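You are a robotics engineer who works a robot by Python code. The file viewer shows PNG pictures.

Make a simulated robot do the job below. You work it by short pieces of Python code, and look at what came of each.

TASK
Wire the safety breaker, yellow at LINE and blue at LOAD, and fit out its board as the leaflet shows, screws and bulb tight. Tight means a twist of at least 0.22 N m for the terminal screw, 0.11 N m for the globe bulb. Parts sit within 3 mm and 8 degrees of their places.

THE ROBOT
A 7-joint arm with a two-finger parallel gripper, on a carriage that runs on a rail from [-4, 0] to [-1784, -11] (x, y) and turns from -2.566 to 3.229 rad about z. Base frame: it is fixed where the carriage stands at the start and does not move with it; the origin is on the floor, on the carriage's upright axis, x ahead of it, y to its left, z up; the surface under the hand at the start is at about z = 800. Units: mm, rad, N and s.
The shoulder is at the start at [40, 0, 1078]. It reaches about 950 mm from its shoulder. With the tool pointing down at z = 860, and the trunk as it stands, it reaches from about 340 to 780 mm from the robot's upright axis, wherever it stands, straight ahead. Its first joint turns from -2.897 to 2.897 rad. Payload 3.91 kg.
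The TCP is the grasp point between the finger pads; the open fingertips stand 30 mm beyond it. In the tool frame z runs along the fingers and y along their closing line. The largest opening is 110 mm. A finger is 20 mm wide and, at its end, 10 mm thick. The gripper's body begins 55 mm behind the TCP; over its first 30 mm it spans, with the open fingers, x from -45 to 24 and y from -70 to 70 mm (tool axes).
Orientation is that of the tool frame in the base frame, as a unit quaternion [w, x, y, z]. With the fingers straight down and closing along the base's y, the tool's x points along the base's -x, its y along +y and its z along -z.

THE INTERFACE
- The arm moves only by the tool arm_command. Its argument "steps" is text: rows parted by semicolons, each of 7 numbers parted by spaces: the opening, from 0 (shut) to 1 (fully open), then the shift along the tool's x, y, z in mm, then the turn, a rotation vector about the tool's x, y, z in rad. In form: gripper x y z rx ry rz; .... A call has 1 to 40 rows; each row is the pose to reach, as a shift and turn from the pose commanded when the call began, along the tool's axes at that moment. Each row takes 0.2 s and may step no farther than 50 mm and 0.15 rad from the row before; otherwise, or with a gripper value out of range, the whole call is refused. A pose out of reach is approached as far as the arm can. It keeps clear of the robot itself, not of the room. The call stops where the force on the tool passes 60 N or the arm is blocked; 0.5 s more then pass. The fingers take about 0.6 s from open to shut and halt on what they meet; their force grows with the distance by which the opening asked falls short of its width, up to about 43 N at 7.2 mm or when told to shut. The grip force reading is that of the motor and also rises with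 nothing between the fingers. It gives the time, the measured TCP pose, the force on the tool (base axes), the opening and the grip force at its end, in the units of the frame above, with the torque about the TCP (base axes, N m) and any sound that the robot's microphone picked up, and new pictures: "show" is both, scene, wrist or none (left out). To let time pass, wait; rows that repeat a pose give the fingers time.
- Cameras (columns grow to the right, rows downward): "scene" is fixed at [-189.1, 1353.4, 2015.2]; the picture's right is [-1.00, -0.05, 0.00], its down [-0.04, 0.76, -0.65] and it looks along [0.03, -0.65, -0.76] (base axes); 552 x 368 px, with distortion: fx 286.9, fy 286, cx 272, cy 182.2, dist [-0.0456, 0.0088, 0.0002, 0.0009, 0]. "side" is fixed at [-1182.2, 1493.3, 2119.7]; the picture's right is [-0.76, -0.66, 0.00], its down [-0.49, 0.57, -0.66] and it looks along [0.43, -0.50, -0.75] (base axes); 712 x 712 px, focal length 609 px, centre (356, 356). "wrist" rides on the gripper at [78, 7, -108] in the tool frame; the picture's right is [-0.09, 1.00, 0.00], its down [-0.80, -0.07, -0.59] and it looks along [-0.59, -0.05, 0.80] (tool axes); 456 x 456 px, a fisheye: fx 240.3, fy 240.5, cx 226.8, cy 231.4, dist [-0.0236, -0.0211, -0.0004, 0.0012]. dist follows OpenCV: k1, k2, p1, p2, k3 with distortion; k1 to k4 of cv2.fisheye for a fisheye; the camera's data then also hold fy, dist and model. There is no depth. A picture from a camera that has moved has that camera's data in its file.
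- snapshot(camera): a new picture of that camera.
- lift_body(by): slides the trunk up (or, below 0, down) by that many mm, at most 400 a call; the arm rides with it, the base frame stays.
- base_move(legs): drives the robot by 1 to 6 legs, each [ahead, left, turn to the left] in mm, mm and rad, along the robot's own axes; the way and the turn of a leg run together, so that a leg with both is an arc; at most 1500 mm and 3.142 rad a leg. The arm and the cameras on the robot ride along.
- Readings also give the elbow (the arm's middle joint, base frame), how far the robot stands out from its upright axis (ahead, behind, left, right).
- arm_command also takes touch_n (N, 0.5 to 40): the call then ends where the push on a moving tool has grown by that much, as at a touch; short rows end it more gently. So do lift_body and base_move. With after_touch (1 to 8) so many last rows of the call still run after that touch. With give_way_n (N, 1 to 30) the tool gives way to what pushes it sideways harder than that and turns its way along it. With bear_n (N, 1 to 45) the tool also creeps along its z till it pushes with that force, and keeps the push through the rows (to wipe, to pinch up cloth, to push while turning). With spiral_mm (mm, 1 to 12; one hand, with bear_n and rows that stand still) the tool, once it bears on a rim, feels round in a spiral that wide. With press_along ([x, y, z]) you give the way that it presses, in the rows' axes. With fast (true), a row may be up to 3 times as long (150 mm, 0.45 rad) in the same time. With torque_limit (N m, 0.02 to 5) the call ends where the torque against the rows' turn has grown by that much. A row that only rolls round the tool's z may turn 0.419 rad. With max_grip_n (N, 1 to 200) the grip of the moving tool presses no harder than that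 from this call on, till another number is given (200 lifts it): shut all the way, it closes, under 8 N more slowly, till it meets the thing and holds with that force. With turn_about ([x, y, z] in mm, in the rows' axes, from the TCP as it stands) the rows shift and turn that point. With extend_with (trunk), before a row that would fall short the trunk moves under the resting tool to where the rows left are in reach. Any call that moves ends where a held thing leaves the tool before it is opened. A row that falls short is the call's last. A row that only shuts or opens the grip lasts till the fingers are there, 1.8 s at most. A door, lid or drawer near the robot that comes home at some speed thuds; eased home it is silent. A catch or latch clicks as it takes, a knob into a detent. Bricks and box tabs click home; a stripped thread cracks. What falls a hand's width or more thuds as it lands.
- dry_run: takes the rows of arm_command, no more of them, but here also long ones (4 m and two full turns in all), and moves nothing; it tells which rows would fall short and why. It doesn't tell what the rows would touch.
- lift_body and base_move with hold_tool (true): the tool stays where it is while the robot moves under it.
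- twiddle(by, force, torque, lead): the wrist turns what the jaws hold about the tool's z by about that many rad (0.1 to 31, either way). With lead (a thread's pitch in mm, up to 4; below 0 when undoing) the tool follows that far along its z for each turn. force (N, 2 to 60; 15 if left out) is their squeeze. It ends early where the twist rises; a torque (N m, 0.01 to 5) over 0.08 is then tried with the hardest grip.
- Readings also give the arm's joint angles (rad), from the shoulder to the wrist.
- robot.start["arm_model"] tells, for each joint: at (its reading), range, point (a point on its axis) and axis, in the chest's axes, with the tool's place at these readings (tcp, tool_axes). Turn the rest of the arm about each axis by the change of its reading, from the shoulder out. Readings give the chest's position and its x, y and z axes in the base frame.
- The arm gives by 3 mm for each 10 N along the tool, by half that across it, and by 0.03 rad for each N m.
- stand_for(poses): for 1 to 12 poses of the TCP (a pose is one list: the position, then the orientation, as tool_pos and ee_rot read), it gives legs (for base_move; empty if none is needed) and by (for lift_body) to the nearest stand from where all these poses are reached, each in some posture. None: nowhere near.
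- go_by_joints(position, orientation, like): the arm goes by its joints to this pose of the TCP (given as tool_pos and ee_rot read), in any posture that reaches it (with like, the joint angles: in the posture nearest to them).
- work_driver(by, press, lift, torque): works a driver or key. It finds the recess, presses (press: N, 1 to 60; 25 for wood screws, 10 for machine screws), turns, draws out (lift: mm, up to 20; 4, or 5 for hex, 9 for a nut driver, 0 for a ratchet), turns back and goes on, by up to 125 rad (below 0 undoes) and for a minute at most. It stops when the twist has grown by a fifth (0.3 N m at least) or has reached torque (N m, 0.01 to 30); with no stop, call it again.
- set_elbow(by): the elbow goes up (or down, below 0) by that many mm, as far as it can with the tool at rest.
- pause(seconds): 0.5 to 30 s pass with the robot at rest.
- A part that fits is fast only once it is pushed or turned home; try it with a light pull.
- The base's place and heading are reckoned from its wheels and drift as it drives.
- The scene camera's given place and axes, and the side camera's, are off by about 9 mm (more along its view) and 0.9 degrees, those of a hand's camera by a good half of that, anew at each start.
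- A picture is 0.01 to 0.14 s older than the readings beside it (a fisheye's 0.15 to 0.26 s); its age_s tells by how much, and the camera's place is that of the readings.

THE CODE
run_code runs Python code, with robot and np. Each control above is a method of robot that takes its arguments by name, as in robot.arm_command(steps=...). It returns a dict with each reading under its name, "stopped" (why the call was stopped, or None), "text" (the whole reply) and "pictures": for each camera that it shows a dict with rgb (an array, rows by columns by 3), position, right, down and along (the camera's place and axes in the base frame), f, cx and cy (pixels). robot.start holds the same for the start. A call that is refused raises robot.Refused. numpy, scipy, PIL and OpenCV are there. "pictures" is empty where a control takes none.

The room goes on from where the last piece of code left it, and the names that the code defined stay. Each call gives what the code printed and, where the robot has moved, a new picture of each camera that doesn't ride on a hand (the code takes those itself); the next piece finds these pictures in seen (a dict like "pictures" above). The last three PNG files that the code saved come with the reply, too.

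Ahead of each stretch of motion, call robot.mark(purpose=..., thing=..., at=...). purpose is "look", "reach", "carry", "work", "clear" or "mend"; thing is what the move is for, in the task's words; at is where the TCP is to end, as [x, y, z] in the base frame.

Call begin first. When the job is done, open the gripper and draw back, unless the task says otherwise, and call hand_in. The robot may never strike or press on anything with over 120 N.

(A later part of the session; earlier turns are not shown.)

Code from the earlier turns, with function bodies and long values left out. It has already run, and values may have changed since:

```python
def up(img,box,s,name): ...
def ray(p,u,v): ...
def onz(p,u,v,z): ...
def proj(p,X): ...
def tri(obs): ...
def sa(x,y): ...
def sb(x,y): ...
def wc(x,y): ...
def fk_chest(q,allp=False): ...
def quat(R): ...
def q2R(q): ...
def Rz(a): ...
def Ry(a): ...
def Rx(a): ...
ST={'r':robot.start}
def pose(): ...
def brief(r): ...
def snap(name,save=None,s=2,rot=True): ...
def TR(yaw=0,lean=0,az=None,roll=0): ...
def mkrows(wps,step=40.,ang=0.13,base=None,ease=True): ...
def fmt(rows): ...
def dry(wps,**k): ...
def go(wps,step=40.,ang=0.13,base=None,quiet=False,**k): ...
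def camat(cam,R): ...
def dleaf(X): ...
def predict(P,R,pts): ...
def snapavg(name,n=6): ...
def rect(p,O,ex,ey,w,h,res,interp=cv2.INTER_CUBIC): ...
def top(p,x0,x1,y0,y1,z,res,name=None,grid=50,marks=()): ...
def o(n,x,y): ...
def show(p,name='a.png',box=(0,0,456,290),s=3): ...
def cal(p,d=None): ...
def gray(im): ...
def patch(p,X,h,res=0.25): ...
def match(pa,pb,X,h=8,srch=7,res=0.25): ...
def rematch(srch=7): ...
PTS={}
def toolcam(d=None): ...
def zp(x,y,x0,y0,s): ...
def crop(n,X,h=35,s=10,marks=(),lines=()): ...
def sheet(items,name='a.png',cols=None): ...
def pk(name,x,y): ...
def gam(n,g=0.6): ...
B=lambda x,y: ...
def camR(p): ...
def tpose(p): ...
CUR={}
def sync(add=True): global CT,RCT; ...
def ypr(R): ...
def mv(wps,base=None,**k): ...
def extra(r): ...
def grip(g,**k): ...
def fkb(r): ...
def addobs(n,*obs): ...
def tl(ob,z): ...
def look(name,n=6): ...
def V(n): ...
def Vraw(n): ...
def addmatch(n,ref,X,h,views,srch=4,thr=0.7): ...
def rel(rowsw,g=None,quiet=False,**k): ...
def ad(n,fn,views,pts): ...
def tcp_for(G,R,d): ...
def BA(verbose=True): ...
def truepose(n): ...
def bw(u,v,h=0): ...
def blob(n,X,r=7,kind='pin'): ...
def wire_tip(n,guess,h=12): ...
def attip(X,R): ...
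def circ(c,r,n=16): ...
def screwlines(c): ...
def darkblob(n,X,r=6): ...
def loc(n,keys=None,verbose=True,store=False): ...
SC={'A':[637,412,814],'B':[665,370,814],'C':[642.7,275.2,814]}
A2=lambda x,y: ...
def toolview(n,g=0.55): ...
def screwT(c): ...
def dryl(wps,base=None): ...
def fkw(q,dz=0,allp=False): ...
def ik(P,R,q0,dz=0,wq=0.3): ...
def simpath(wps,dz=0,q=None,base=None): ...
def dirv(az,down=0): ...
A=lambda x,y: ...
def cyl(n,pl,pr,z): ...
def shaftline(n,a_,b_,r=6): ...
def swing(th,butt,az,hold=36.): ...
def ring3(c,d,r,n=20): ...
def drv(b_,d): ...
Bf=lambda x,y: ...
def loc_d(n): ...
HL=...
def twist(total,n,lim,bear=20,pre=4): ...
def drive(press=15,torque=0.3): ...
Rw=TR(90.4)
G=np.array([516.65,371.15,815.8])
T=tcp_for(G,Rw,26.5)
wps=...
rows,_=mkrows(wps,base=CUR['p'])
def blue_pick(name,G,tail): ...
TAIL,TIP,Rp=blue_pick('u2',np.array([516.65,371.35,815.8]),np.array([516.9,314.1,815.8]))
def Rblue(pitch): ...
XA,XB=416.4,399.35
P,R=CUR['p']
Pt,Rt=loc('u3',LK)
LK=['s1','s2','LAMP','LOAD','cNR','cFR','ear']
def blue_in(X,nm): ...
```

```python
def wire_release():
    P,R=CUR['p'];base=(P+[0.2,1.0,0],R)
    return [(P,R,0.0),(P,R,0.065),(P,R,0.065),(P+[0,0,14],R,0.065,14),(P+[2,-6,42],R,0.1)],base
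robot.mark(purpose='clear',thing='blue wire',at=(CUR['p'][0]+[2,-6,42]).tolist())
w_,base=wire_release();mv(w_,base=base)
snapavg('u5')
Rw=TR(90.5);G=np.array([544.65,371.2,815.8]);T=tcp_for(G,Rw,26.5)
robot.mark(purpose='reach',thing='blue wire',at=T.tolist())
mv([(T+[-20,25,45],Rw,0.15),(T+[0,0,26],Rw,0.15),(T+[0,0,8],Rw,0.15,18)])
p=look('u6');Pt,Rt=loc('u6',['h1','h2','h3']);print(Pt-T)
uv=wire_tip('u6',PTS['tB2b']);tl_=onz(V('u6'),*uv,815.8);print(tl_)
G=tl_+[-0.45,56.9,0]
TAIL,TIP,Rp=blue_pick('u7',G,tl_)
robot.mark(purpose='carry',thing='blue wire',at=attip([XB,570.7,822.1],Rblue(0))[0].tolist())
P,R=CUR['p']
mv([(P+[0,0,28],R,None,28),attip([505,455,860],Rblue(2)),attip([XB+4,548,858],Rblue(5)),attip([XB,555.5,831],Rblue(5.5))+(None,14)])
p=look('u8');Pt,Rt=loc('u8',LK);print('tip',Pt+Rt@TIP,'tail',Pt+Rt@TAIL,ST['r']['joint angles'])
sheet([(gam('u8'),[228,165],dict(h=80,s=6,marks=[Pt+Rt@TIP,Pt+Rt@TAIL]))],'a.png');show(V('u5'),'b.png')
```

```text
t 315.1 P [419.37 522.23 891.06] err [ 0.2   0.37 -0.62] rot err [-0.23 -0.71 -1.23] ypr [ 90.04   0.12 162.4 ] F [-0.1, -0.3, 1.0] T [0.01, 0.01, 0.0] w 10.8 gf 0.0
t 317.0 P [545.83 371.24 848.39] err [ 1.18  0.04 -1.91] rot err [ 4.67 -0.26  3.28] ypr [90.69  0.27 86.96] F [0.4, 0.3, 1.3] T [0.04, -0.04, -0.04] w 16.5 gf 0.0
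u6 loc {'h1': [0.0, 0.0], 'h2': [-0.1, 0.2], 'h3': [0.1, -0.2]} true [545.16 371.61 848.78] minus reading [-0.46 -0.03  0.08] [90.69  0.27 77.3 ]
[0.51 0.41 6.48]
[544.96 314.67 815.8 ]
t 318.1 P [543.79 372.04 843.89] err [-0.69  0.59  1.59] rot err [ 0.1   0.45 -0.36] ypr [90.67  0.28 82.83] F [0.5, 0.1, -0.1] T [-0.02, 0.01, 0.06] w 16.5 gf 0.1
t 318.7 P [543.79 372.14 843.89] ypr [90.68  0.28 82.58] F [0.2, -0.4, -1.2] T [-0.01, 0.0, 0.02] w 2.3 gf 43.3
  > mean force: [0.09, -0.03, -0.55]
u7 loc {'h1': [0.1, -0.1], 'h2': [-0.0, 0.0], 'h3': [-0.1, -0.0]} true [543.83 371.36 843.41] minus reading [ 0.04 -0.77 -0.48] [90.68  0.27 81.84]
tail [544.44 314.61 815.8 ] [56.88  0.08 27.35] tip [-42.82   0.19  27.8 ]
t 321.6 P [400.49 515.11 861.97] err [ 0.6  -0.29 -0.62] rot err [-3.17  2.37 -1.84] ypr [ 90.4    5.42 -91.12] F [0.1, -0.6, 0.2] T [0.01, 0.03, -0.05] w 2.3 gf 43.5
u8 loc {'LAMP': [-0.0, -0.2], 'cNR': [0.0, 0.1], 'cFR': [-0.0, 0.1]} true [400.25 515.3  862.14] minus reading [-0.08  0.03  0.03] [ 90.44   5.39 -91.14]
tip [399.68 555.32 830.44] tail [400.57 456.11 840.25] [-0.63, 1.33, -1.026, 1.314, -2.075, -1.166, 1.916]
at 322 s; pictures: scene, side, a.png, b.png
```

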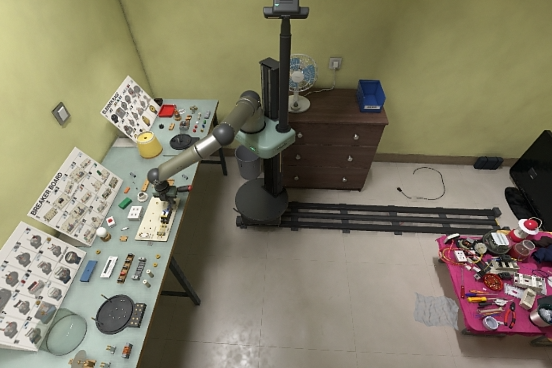

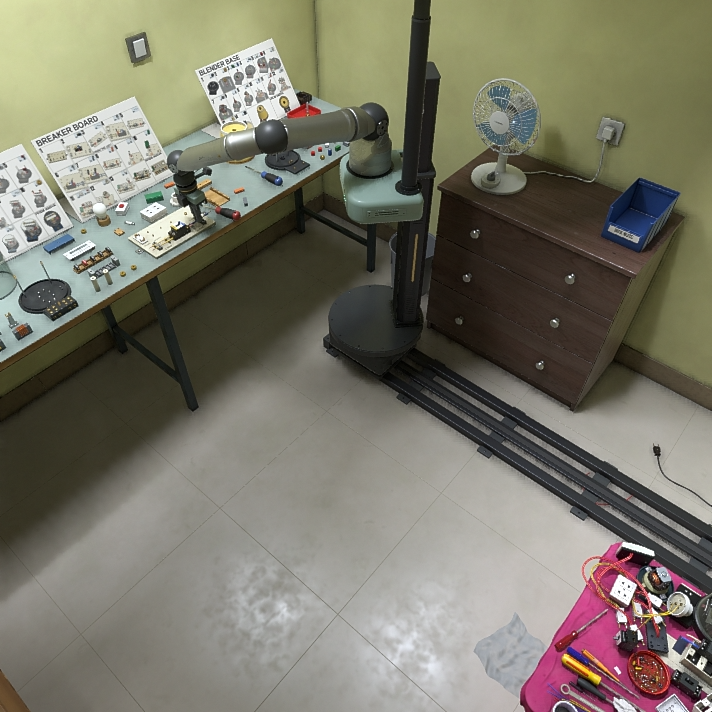

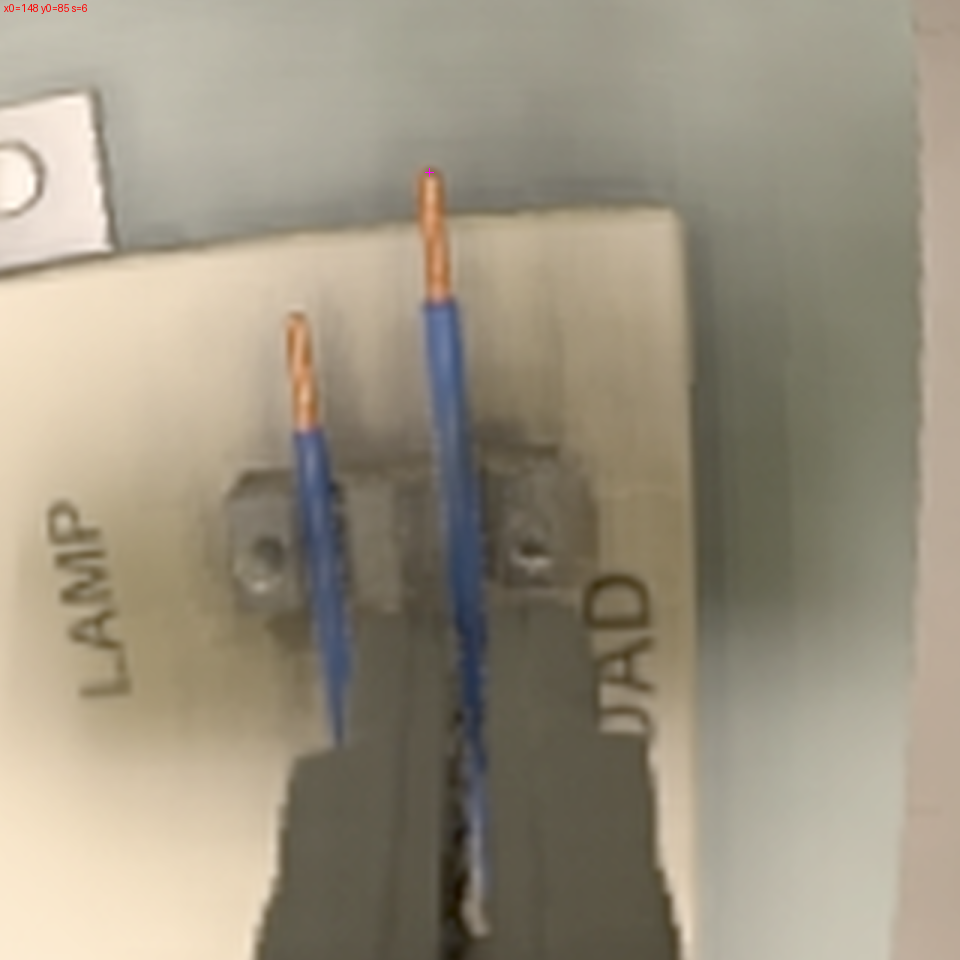

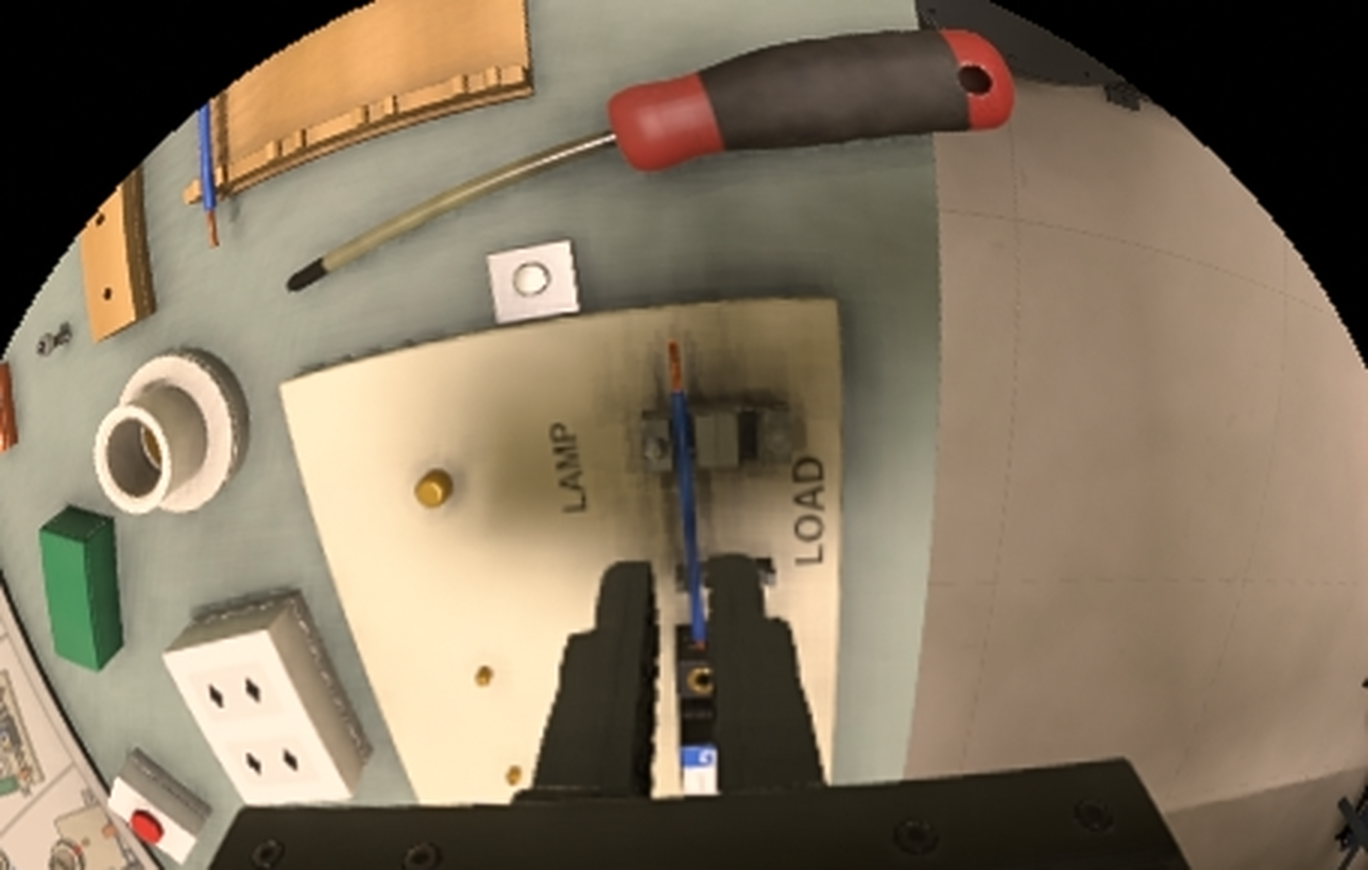

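```python
blue_in(XB+0.2,'u9')
```

```text
t 323.0 P [400.03 517.8  853.56] err [-0.06  0.9  -0.64] rot err [ 6.36 -3.78  0.53] ypr [ 90.52   4.88 -86.97] F [0.6, 1.3, -0.2] T [0.02, 0.0, 0.01] w 2.3 gf 43.3
u9a loc {'cNR': [0.1, 0.1], 'cFR': [-0.2, -0.1]} true [399.8  517.73 854.98] minus reading [-0.23 -0.12  1.24] [ 90.52   4.9  -86.88]
tip [399.37 558.02 823.63] mean force: [0.12, -0.04, 0.22]
t 325.8 P [400.28 527.36 848.51] err [ 0.24 -2.69 -1.29] rot err [-7.36  0.12 -0.86] ypr [ 90.45   0.16 -78.72] F [-1.4, -3.5, 0.1] T [-0.03, 0.04, -0.02] w 2.3 gf 43.1
u9b loc {'s1': [0.1, 0.0], 'LAMP': [-0.1, -0.2], 'LOAD': [0.1, -0.1], 'cNR': [0.1, 0.1], 'cFR': [-0.2, 0.2]} true [399.91 527.84 849.24] minus reading [-0.34  0.4   0.74] [ 90.47   0.17 -82.32]
tip [399.38 570.58 821.31] tail [400.3  470.89 822.07] ['mean force: [-1.04, -3.2, 0.68]', 'torque: [0.0, 0.04, -0.05]']
at 326 s; pictures: scene, side, a.png
```

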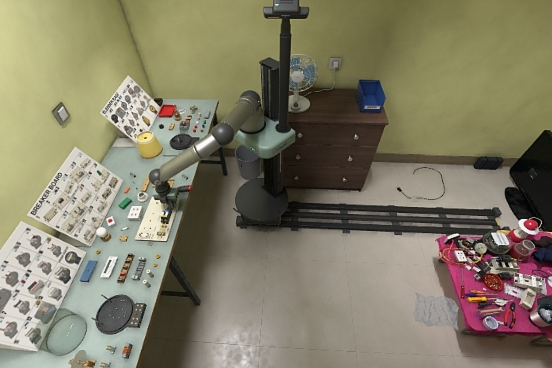

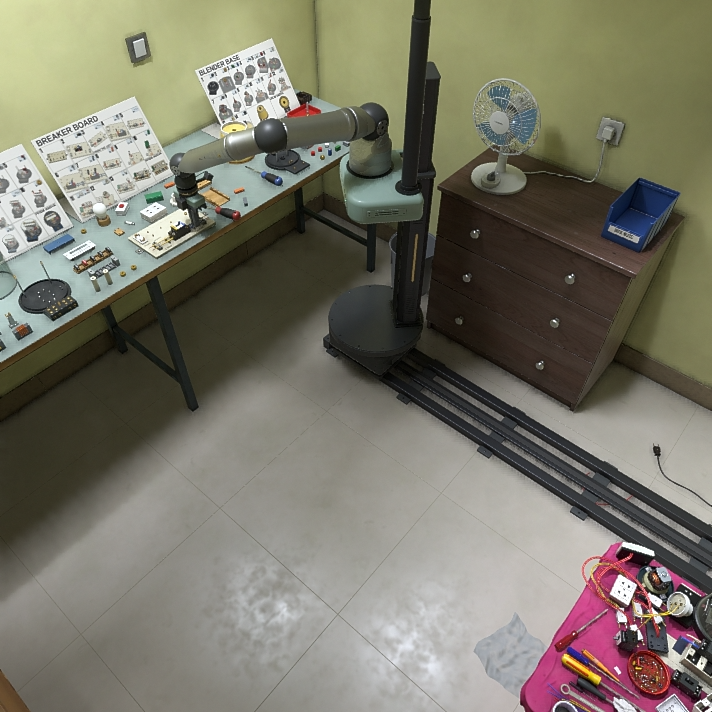

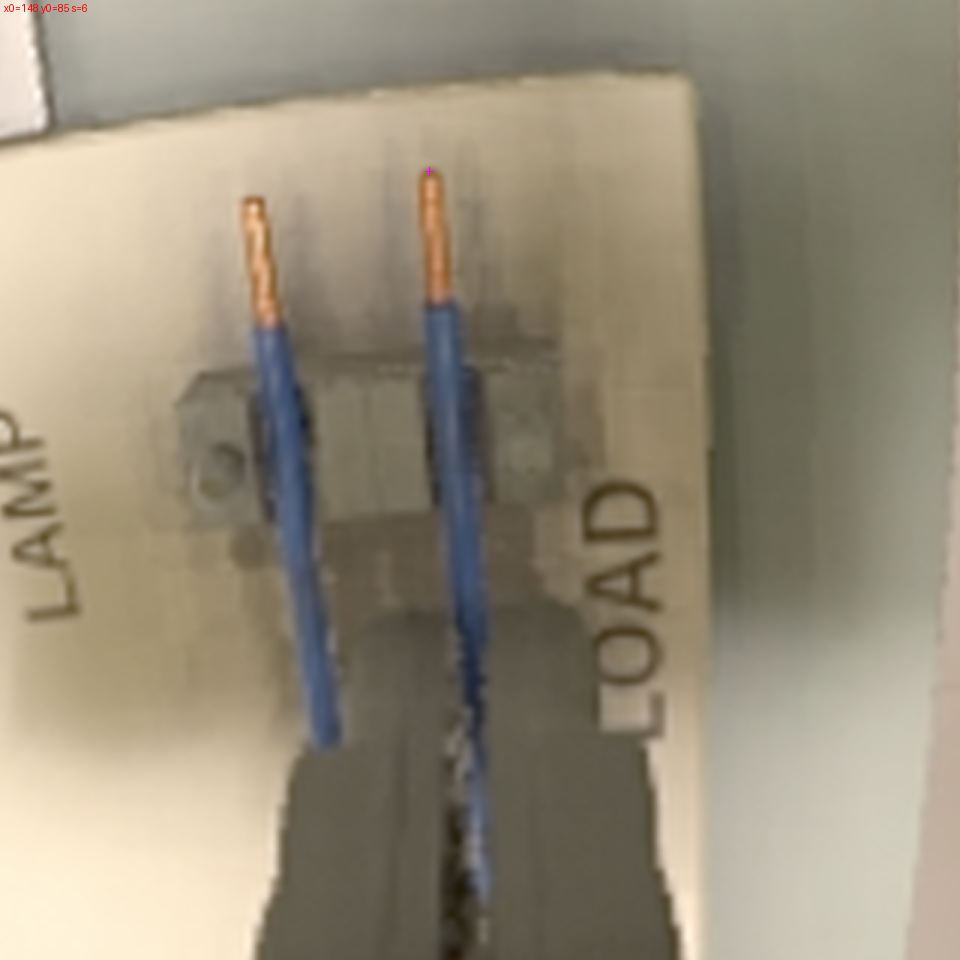

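```python
robot.mark(purpose='clear',thing='blue wire',at=(CUR['p'][0]+[2,-6,42]).tolist())
w_,base=wire_release();mv(w_,base=base)
p=look('u10');loc('u10',LK,store=True)
for k,u in(('A',(296,739)),('B',(161,635))):SC[k]=onz(V('u1'),*zp(*u,0,0,3),816.4);print(SC[k])
Rs_=TR(90.5);T=SC['A']+[0,-4.5,25]
robot.mark(purpose='reach',thing='terminal screw',at=T.tolist())
mv([([540,440,895],Rs_,0.135),(T+[-10,0,42],Rs_,0.135),(T+[0,0,26],Rs_,0.135),(T+[0,0,9],Rs_,0.135,10)])
p=look('v1');Pt,Rt=loc('v1',['h1','h2','h3']);print(Pt-T,ST['r']['joint angles'])
sheet([(gam('v1',.6),SC['A'],dict(h=24,s=15,marks=[SC['A']]))],'a.png');show(V('u10'),'b.png');show(V('v1'),'c.png')
```

```text
t 327.9 P [401.5  521.4  892.33] err [-0.41 -0.44  1.08] rot err [6.94 2.6  0.83] ypr [ 90.52   0.26 118.86] F [0.2, 0.3, -0.1] T [-0.04, -0.03, 0.01] w 10.7 gf 0.1
u10 loc {'s1': [0.3, -0.0], 'LAMP': [0.1, -0.0], 'LOAD': [0.0, 0.1], 'cNR': [-0.1, 0.7], 'cFR': [-0.0, -0.0], 'ear': [-0.4, -0.4]} true [401.76 521.78 892.03] minus reading [ 0.06  0.32 -0.06] [ 90.52   0.24 122.96]
[634.28 410.75 816.4 ]
[669.72 370.13 816.4 ]
t 331.0 P [634.63 405.2  849.3 ] err [ 0.35 -1.06 -1.1 ] rot err [-5.41  2.58  0.93] ypr [  90.55    0.34 -115.51] F [-1.0, -1.0, 0.4] T [0.0, 0.01, 0.03] w 14.6 gf 0.1
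v1 loc {'h1': [0.3, -0.0], 'h2': [-0.0, -0.0], 'h3': [-0.2, 0.2]} true [634.8  406.74 850.01] minus reading [0.18 1.49 0.26] [  90.55    0.29 -111.92]
[0.52 0.48 8.61] [-0.007, 1.503, -1.021, 0.702, -2.054, -1.286, 1.798]
at 332 s; pictures: scene, side, a.png, b.png, c.png
```

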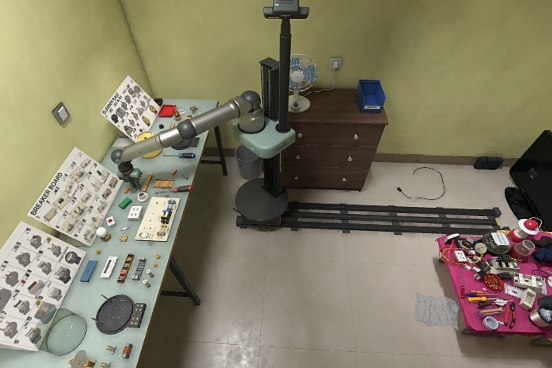

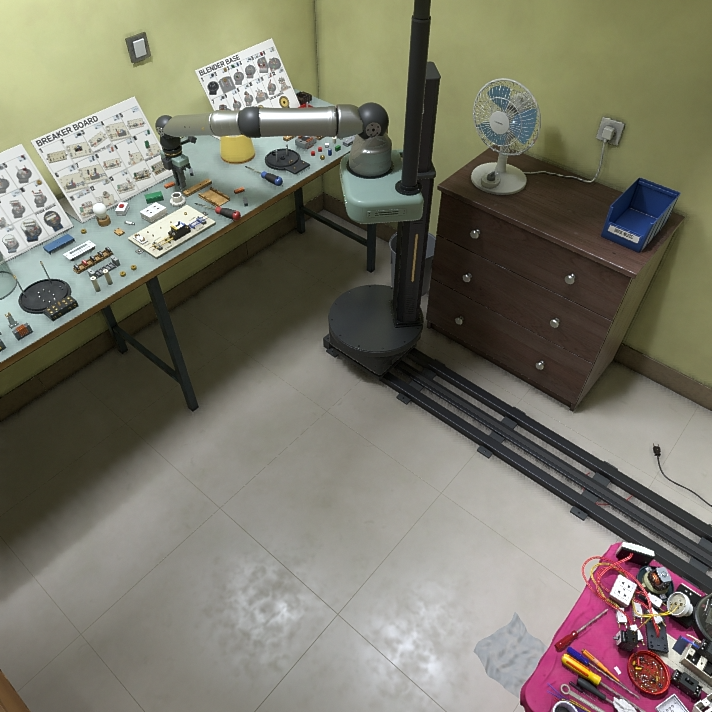

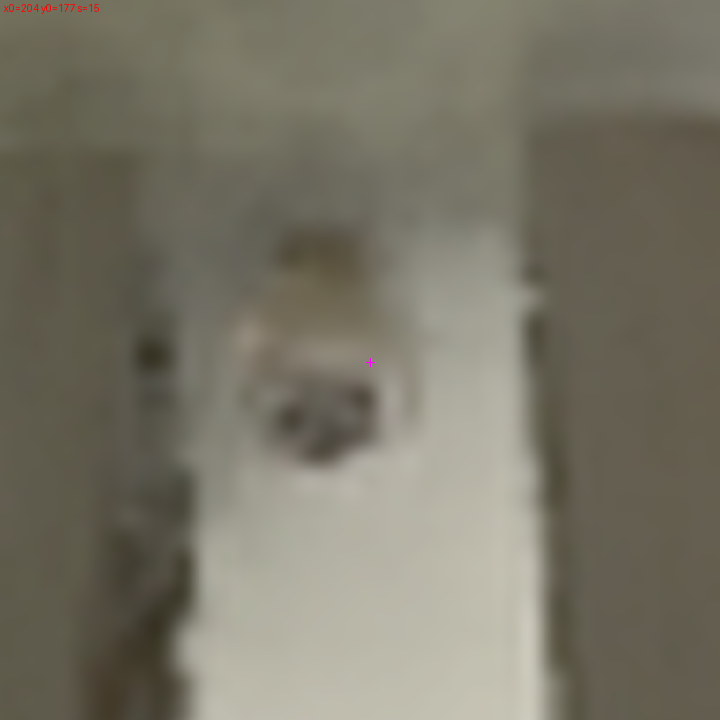

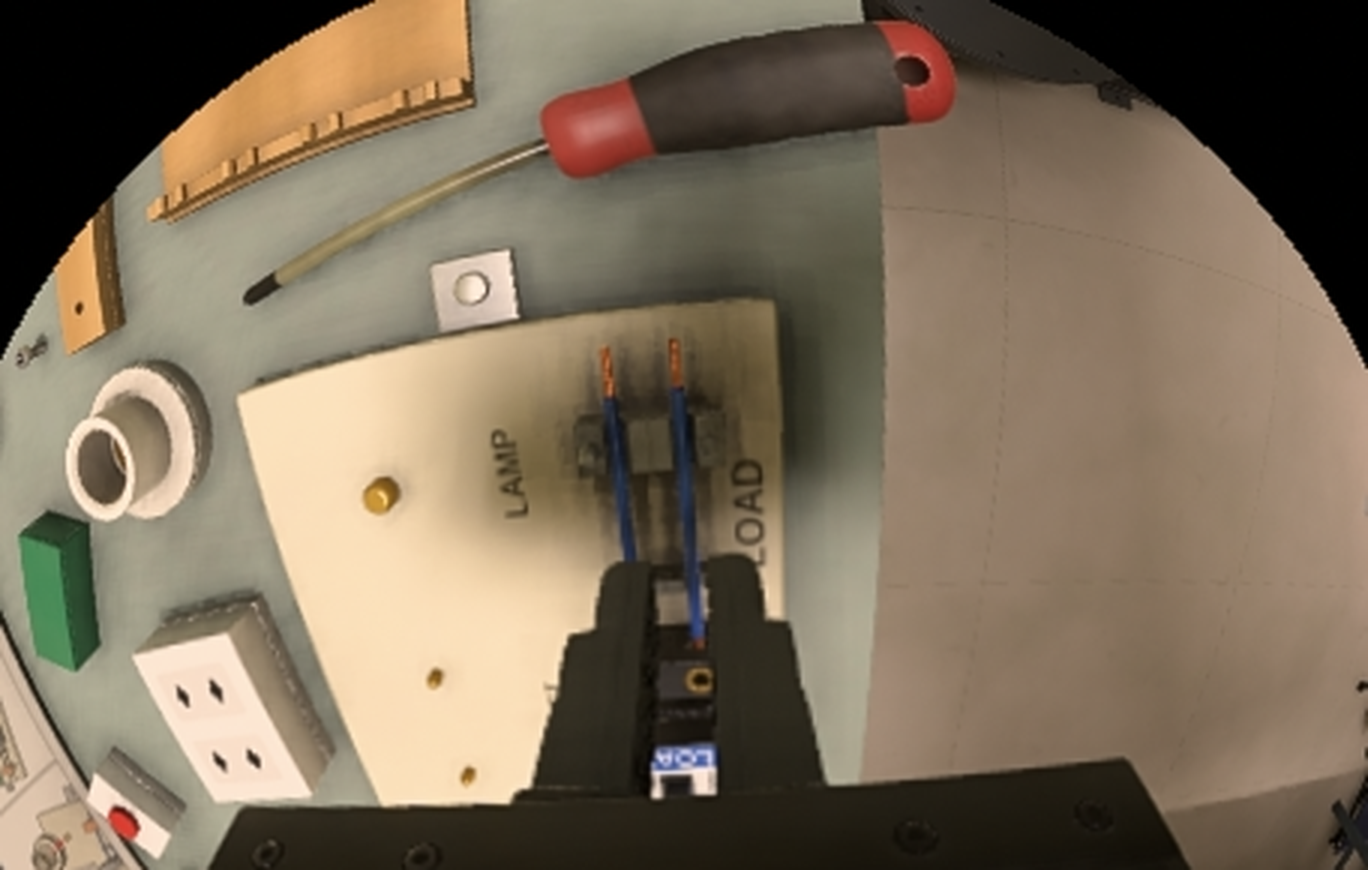

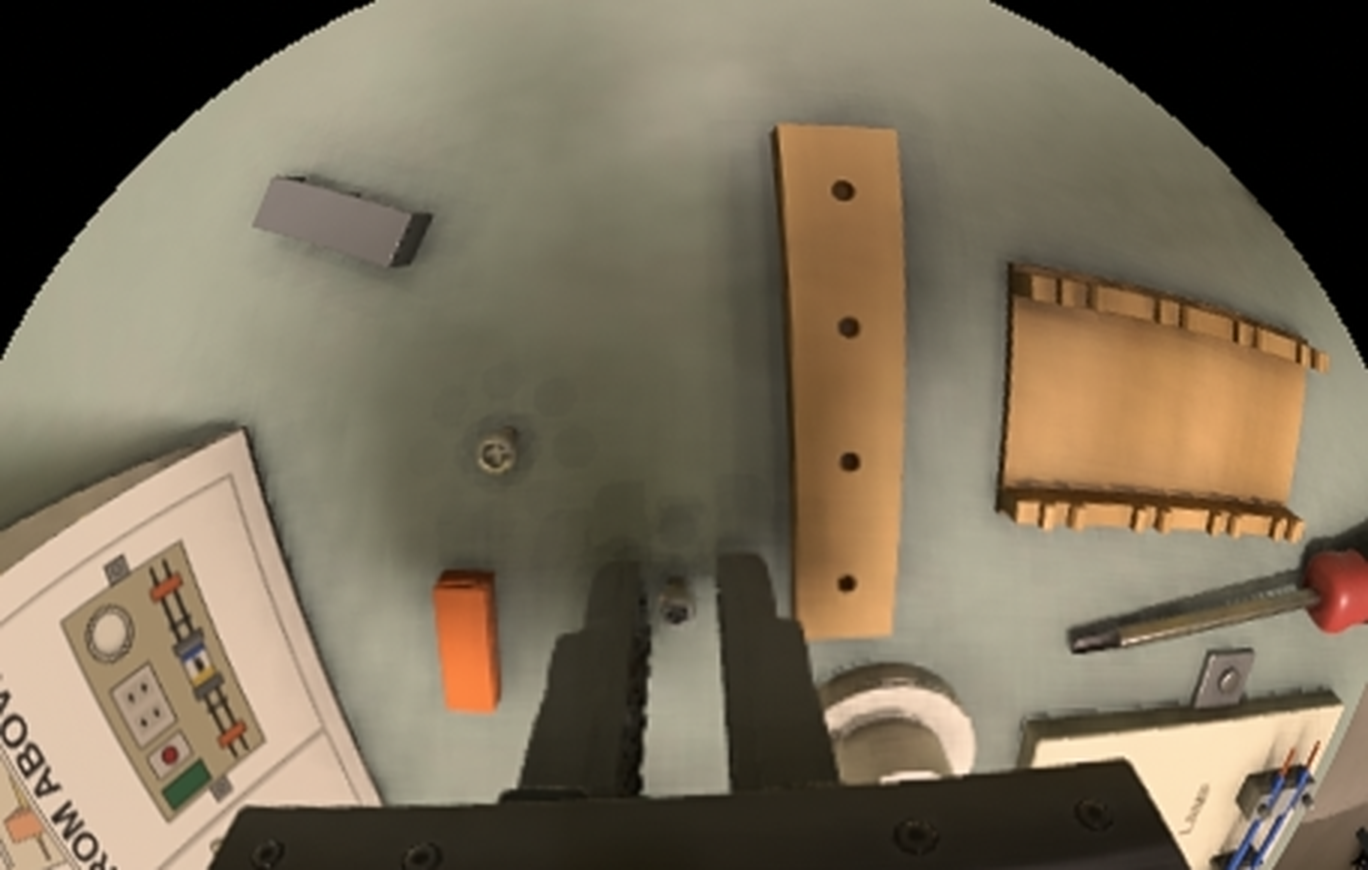

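```python
uvA=pk('a.png',325,415)[1:]
print(tri([(V('u1'),*zp(296,739,0,0,3)),(V('v1'),*uvA)]),tri([(V('u1'),*zp(161,635,0,0,3)),(V('v1'),*zp(496,454,0,0,3))]))
SC['A']=onz(V('v1'),*uvA,815.6);SC['B']=onz(V('v1'),*zp(496,454,0,0,3),815.6);print(SC)
R=CUR['p'][1];h=np.array([*SC['A'][:2],816.4]);T=h+[0,-4.5,25]
mv([(T+[0,0,7],R,0.125),(T,R,0.125,4)])
grip(0.0)
p=look('v2');Pt,Rt=loc('v2',['h1','h2','h3']);hT=Rt.T@(h-Pt);print(hT)
def screwT(c):
    return [circ([c[0],c[1],c[2]+0.6],2.8),circ([c[0],c[1],c[2]+1.8],4.4),circ([c[0],c[1],c[2]+5.6],4.4),circ([c[0],c[1],c[2]+16.9],2)]
sheet([(toolview('v2'),hT,dict(h=24,s=15)),(toolview('v2'),hT,dict(h=24,s=15,lines=screwT(hT)))],'a.png')
```

```text
(array([636.91, 414.09, 813.47]), [[0.3, 0.9], [-0.4, -1.1]]) (array([672.45, 371.61, 813.89]), [[0.1, 0.2], [-0.1, -0.2]])
{'A': array([636.62, 413.8 , 815.6 ]), 'B': array([671.91, 371.31, 815.6 ]), 'C': array([642.25, 274.83, 814.2 ])}
t 332.6 P [637.14 410.02 841.46] err [0.52 0.72 0.06] rot err [-1.33  0.61 -1.22] ypr [  90.48    0.37 -112.61] F [-0.1, 0.3, -0.6] T [-0.04, 0.01, -0.01] w 13.6 gf 0.0
t 333.2 P [637.15 410.03 841.56] ypr [  90.48    0.37 -111.55] F [0.9, 0.8, -0.2] T [0.01, 0.01, 0.01] w 7.6 gf 42.4
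  > mean force: [0.15, 0.11, -0.02]
v2 loc {'h1': [0.3, 0.0], 'h2': [0.1, -0.0], 'h3': [-0.4, -0.0]} true [636.57 409.84 841.71] minus reading [-0.57 -0.18  0.15] [  90.5     0.37 -113.1 ]
[-4.11 -0.14 25.28]
at 334 s; pictures: scene, side, a.png
```

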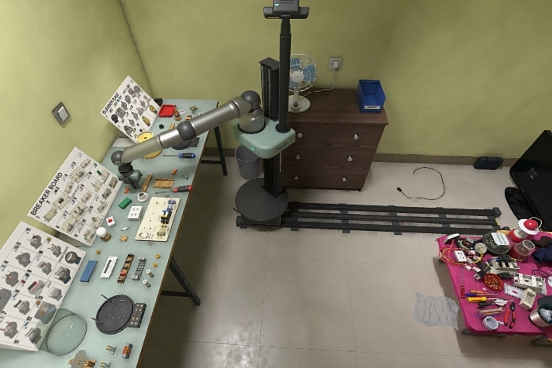

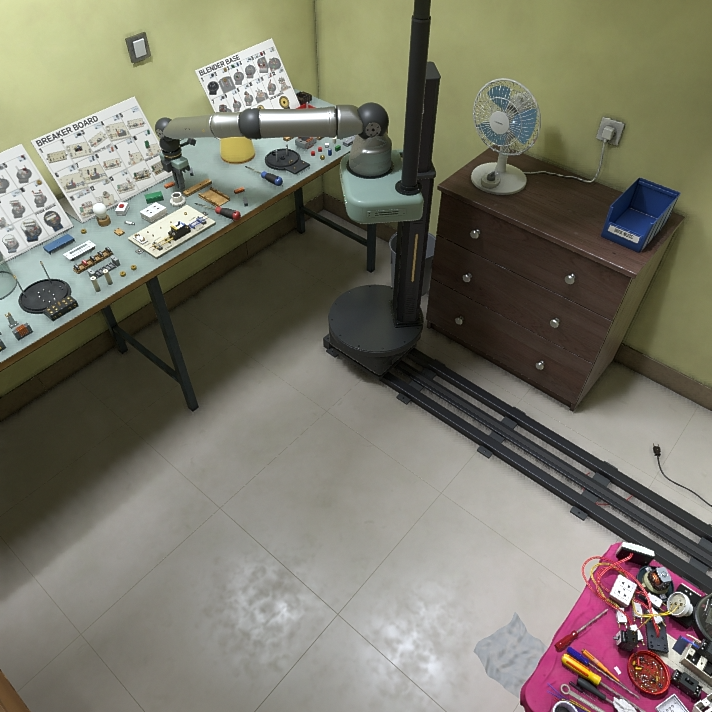

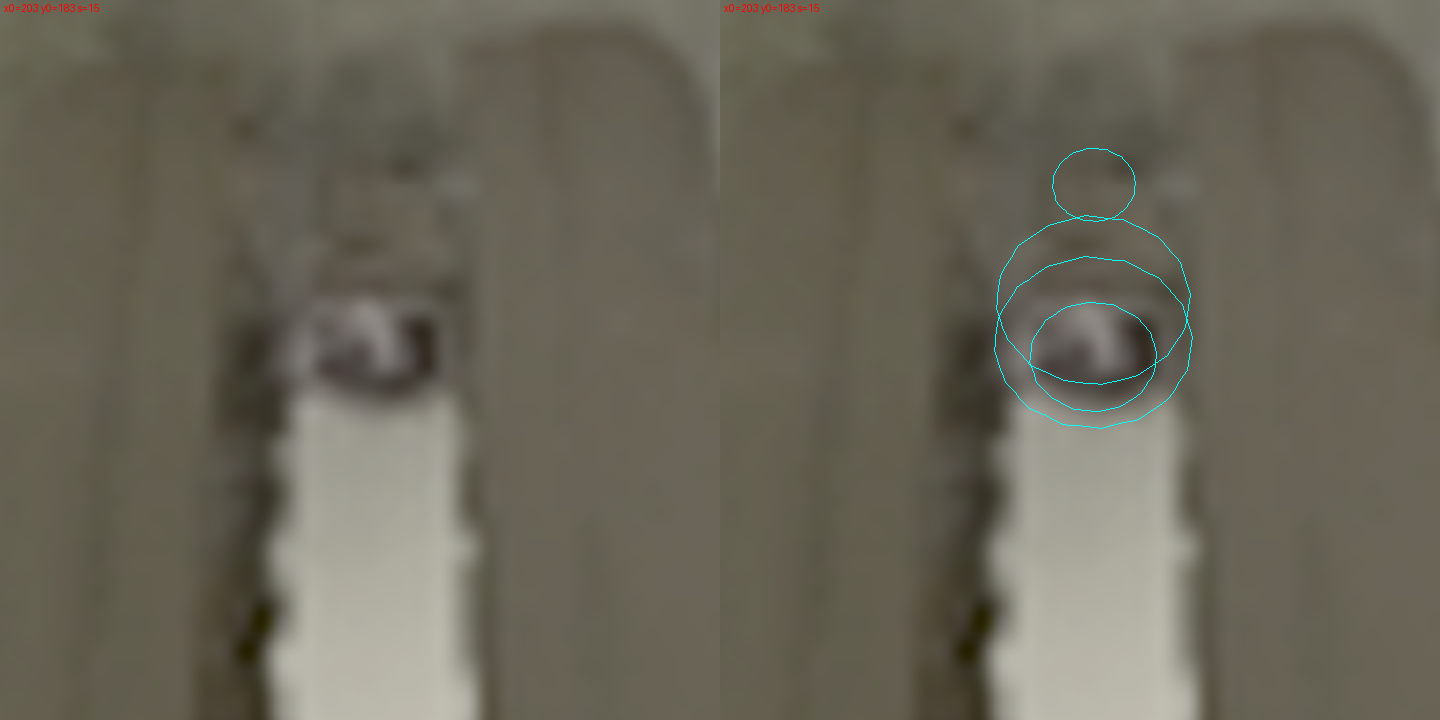

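```python
def screw_to(H,nm):
    T=H-Rs_@TIP
    robot.mark(purpose='carry',thing='terminal screw',at=T.tolist())
    P,R=CUR['p']
    mv([(P+[0,0,30],Rs_,None,30),(P*0.8+T*0.2+[0,0,58],Rs_),(T+[14,-14,32],Rs_),(T+[1,-2,18],Rs_),(T+[0,0,4],Rs_,None,8)])
    p=look(nm);Pt,Rt=loc(nm,LK+['s1']);tw=Pt+Rt@TIP;print('tip',tw-H)
    sheet([(gam(nm,.6),H,dict(h=30,s=12)),(gam(nm,.6),H,dict(h=30,s=12,lines=screwlines(tw+[0,0,16.3])+[circ(HL['loadA'],4.3),circ(HL['loadB'],4.3)]))],'a.png')
TIP=np.array([-3.9,0,42.2]);H=HL['loadA'];screw_to(H,'v3')
```

```text
t 336.4 P [416.64 559.5  880.85] err [ 0.25 -1.25  0.05] rot err [ 4.85 -6.69 -0.39] ypr [90.48  0.47 35.93] F [0.1, 0.4, -0.1] T [-0.03, 0.0, -0.01] w 7.6 gf 42.9
v3 loc {'s1': [0.1, 0.0], 's2': [0.1, -0.2], 'LAMP': [-0.0, -0.0], 'LOAD': [-0.1, 0.0], 'cNR': [0.0, 0.0], 'cFR': [-0.4, 0.1]} true [416.27 560.27 880.46] minus reading [-0.46  1.05 -0.22] [90.51  0.44 31.85]
tip [ 0.16 -0.31  3.67]
at 337 s; pictures: scene, side, a.png
```

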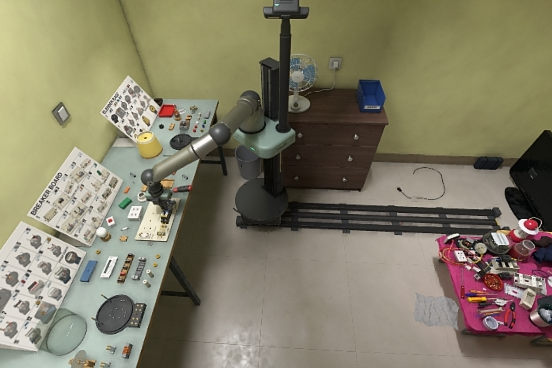

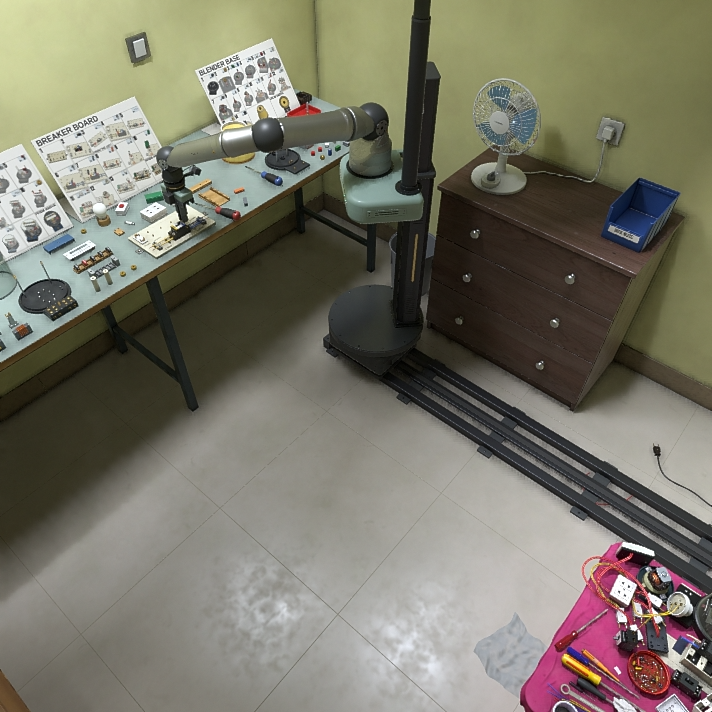

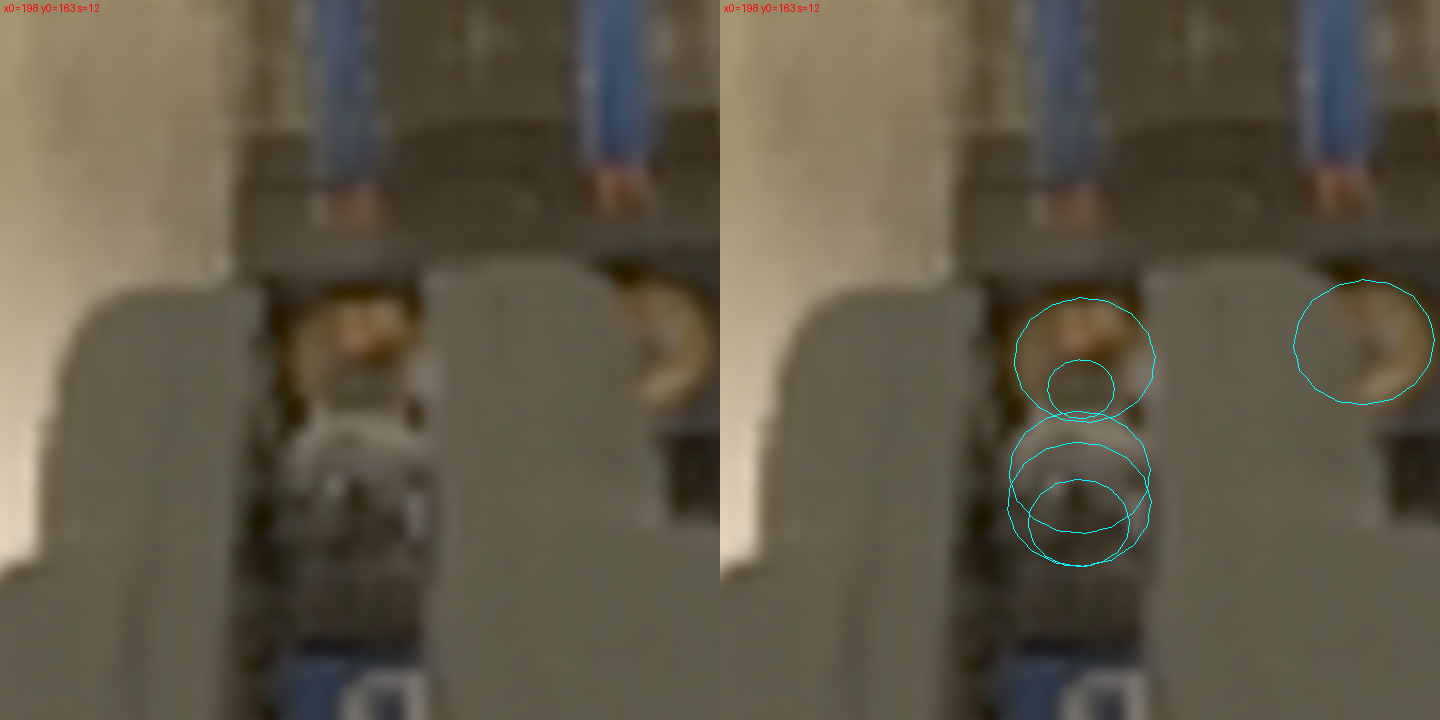

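```python
Rt=CUR['p'][1]
robot.mark(purpose='carry',thing='terminal screw',at=attip(H+[0,0,-9],Rt)[0].tolist())
r=mv([attip(H+[0,0,0.6],Rt),attip(H+[0,0,-12],Rt)+(None,2)],touch_n=2.5)
P,R=CUR['p'];print('tip',P+R@TIP-H)
```

```text
t 339.0 P [415.53 559.3  867.59] err [-0.59 -1.28  2.81] rot err [-1.16  0.08  0.52] ypr [90.54  0.4  24.13] F [0.2, -0.1, 0.3] T [-0.01, 0.01, -0.01] w 7.6 gf 42.7
  STOP: stopped in row 8: the force on the tool changed by as much as was asked; the commanded pose now lies on the row's line, as far along as the tool got
  > stopped in row 8: the force on the tool changed by as much as was asked; the commanded pose now lies on the row's line, as far along as the tool got
tip [-0.59 -1.33 -9.2 ]
at 339 s; pictures: scene, side
```

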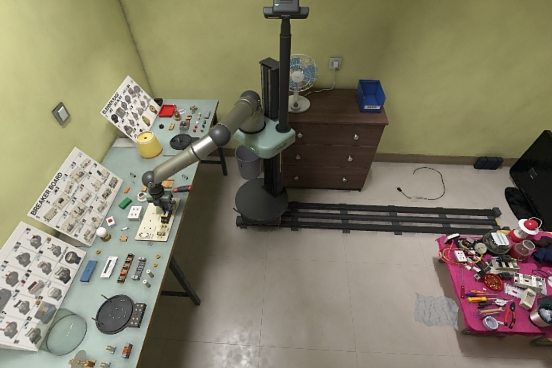

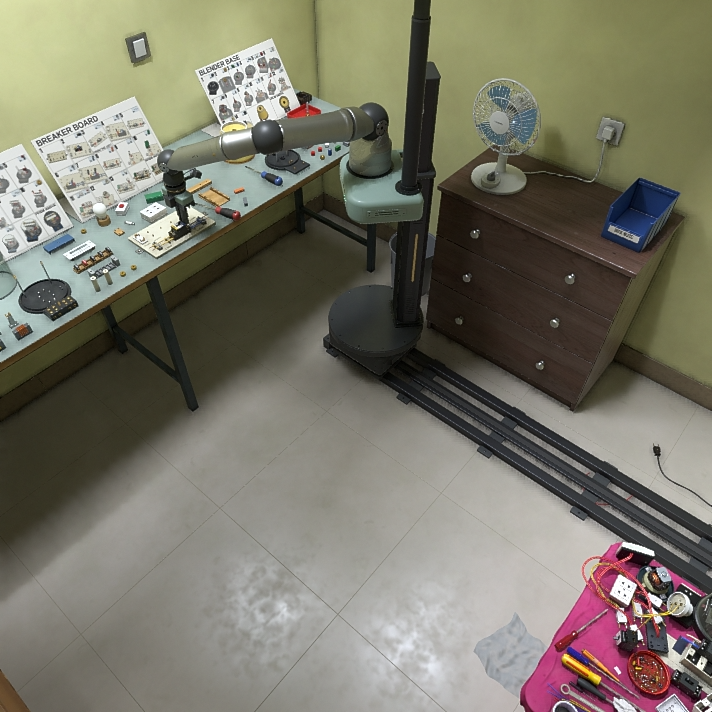

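```python
import linecache
P,R=CUR['p']
robot.mark(purpose='clear',thing='terminal screw',at=(P+[0,0,30]).tolist())
grip(0.125)
P,R=CUR['p']
hB=np.array([*SC['B'][:2],816.4]);T=hB+[0,-4.5,26.3]
wps=[(P+[0,0,14],Rs_,0.125,7),(P+[10,-15,38],Rs_,0.135)]
mv(wps)
robot.mark(purpose='reach',thing='terminal screw',at=T.tolist())
wps=[([570,430,898],Rs_,0.135),(T+[-10,4,42],Rs_,0.135),(T+[0,0,26],Rs_,0.135),(T+[0,0,8],Rs_,0.135,10)]
simpath(wps)
mv(wps)
p=look('v4');Pt,Rt=loc('v4',['h1','h2','h3']);print(Pt-T,ST['r']['joint angles'])
sheet([(gam('v4',.6),SC['B'],dict(h=24,s=15,marks=[SC['B']]))],'a.png');show(V('v4'),'c.png')
```

```text
t 339.5 P [415.5  559.28 867.58] ypr [90.53  0.39 23.29] F [0.0, 0.8, -0.6] T [0.04, 0.0, -0.05] w 13.8 gf 0.0
  > mean force: [-0.04, 0.16, 0.18]
t 340.7 P [426.33 545.16 907.07] err [0.83 0.88 1.48] rot err [4.37 1.95 0.33] ypr [ 90.52   0.27 114.02] F [-0.3, 0.5, 0.7] T [0.01, -0.01, -0.01] w 14.4 gf 0.0
[570. 430. 898.] q [-0.24  1.34 -1.04  1.07 -2.05 -1.25  1.71] err 0.0 elbow [ 232.  344. 1202.] wrist [ 570.  430. 1103.]
[661.91 370.81 884.7 ] q [ 0.06  1.46 -1.04  0.69 -2.06 -1.34  1.74] err 0.0 elbow [ 319.  274. 1156.] wrist [ 662.  371. 1090.]
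[671.91 366.81 868.7 ] q [ 0.11  1.51 -1.04  0.59 -2.06 -1.34  1.78] err 0.0 elbow [ 332.  259. 1138.] wrist [ 672.  367. 1074.]
[671.91 366.81 850.7 ] q [ 0.12  1.54 -1.04  0.56 -2.05 -1.32  1.79] err 0.0 elbow [ 335.  256. 1127.] wrist [ 672.  367. 1056.]
t 343.4 P [672.39 365.93 850.58] err [ 0.48 -0.88 -0.12] rot err [-5.9   1.52 -2.41] ypr [  90.36    0.35 -104.54] F [0.2, -0.6, 0.2] T [0.03, -0.03, 0.02] w 14.4 gf 0.0
v4 loc {'h1': [0.3, -0.0], 'h2': [0.2, -0.0], 'h3': [-0.3, 0.1]} true [671.19 366.95 850.93] minus reading [-1.4   0.58  0.33] [  90.4     0.32 -104.74]
[-0.72  0.14  8.23] [0.126, 1.545, -1.044, 0.55, -2.049, -1.333, 1.794]
at 344 s; pictures: scene, side, a.png, c.png
```

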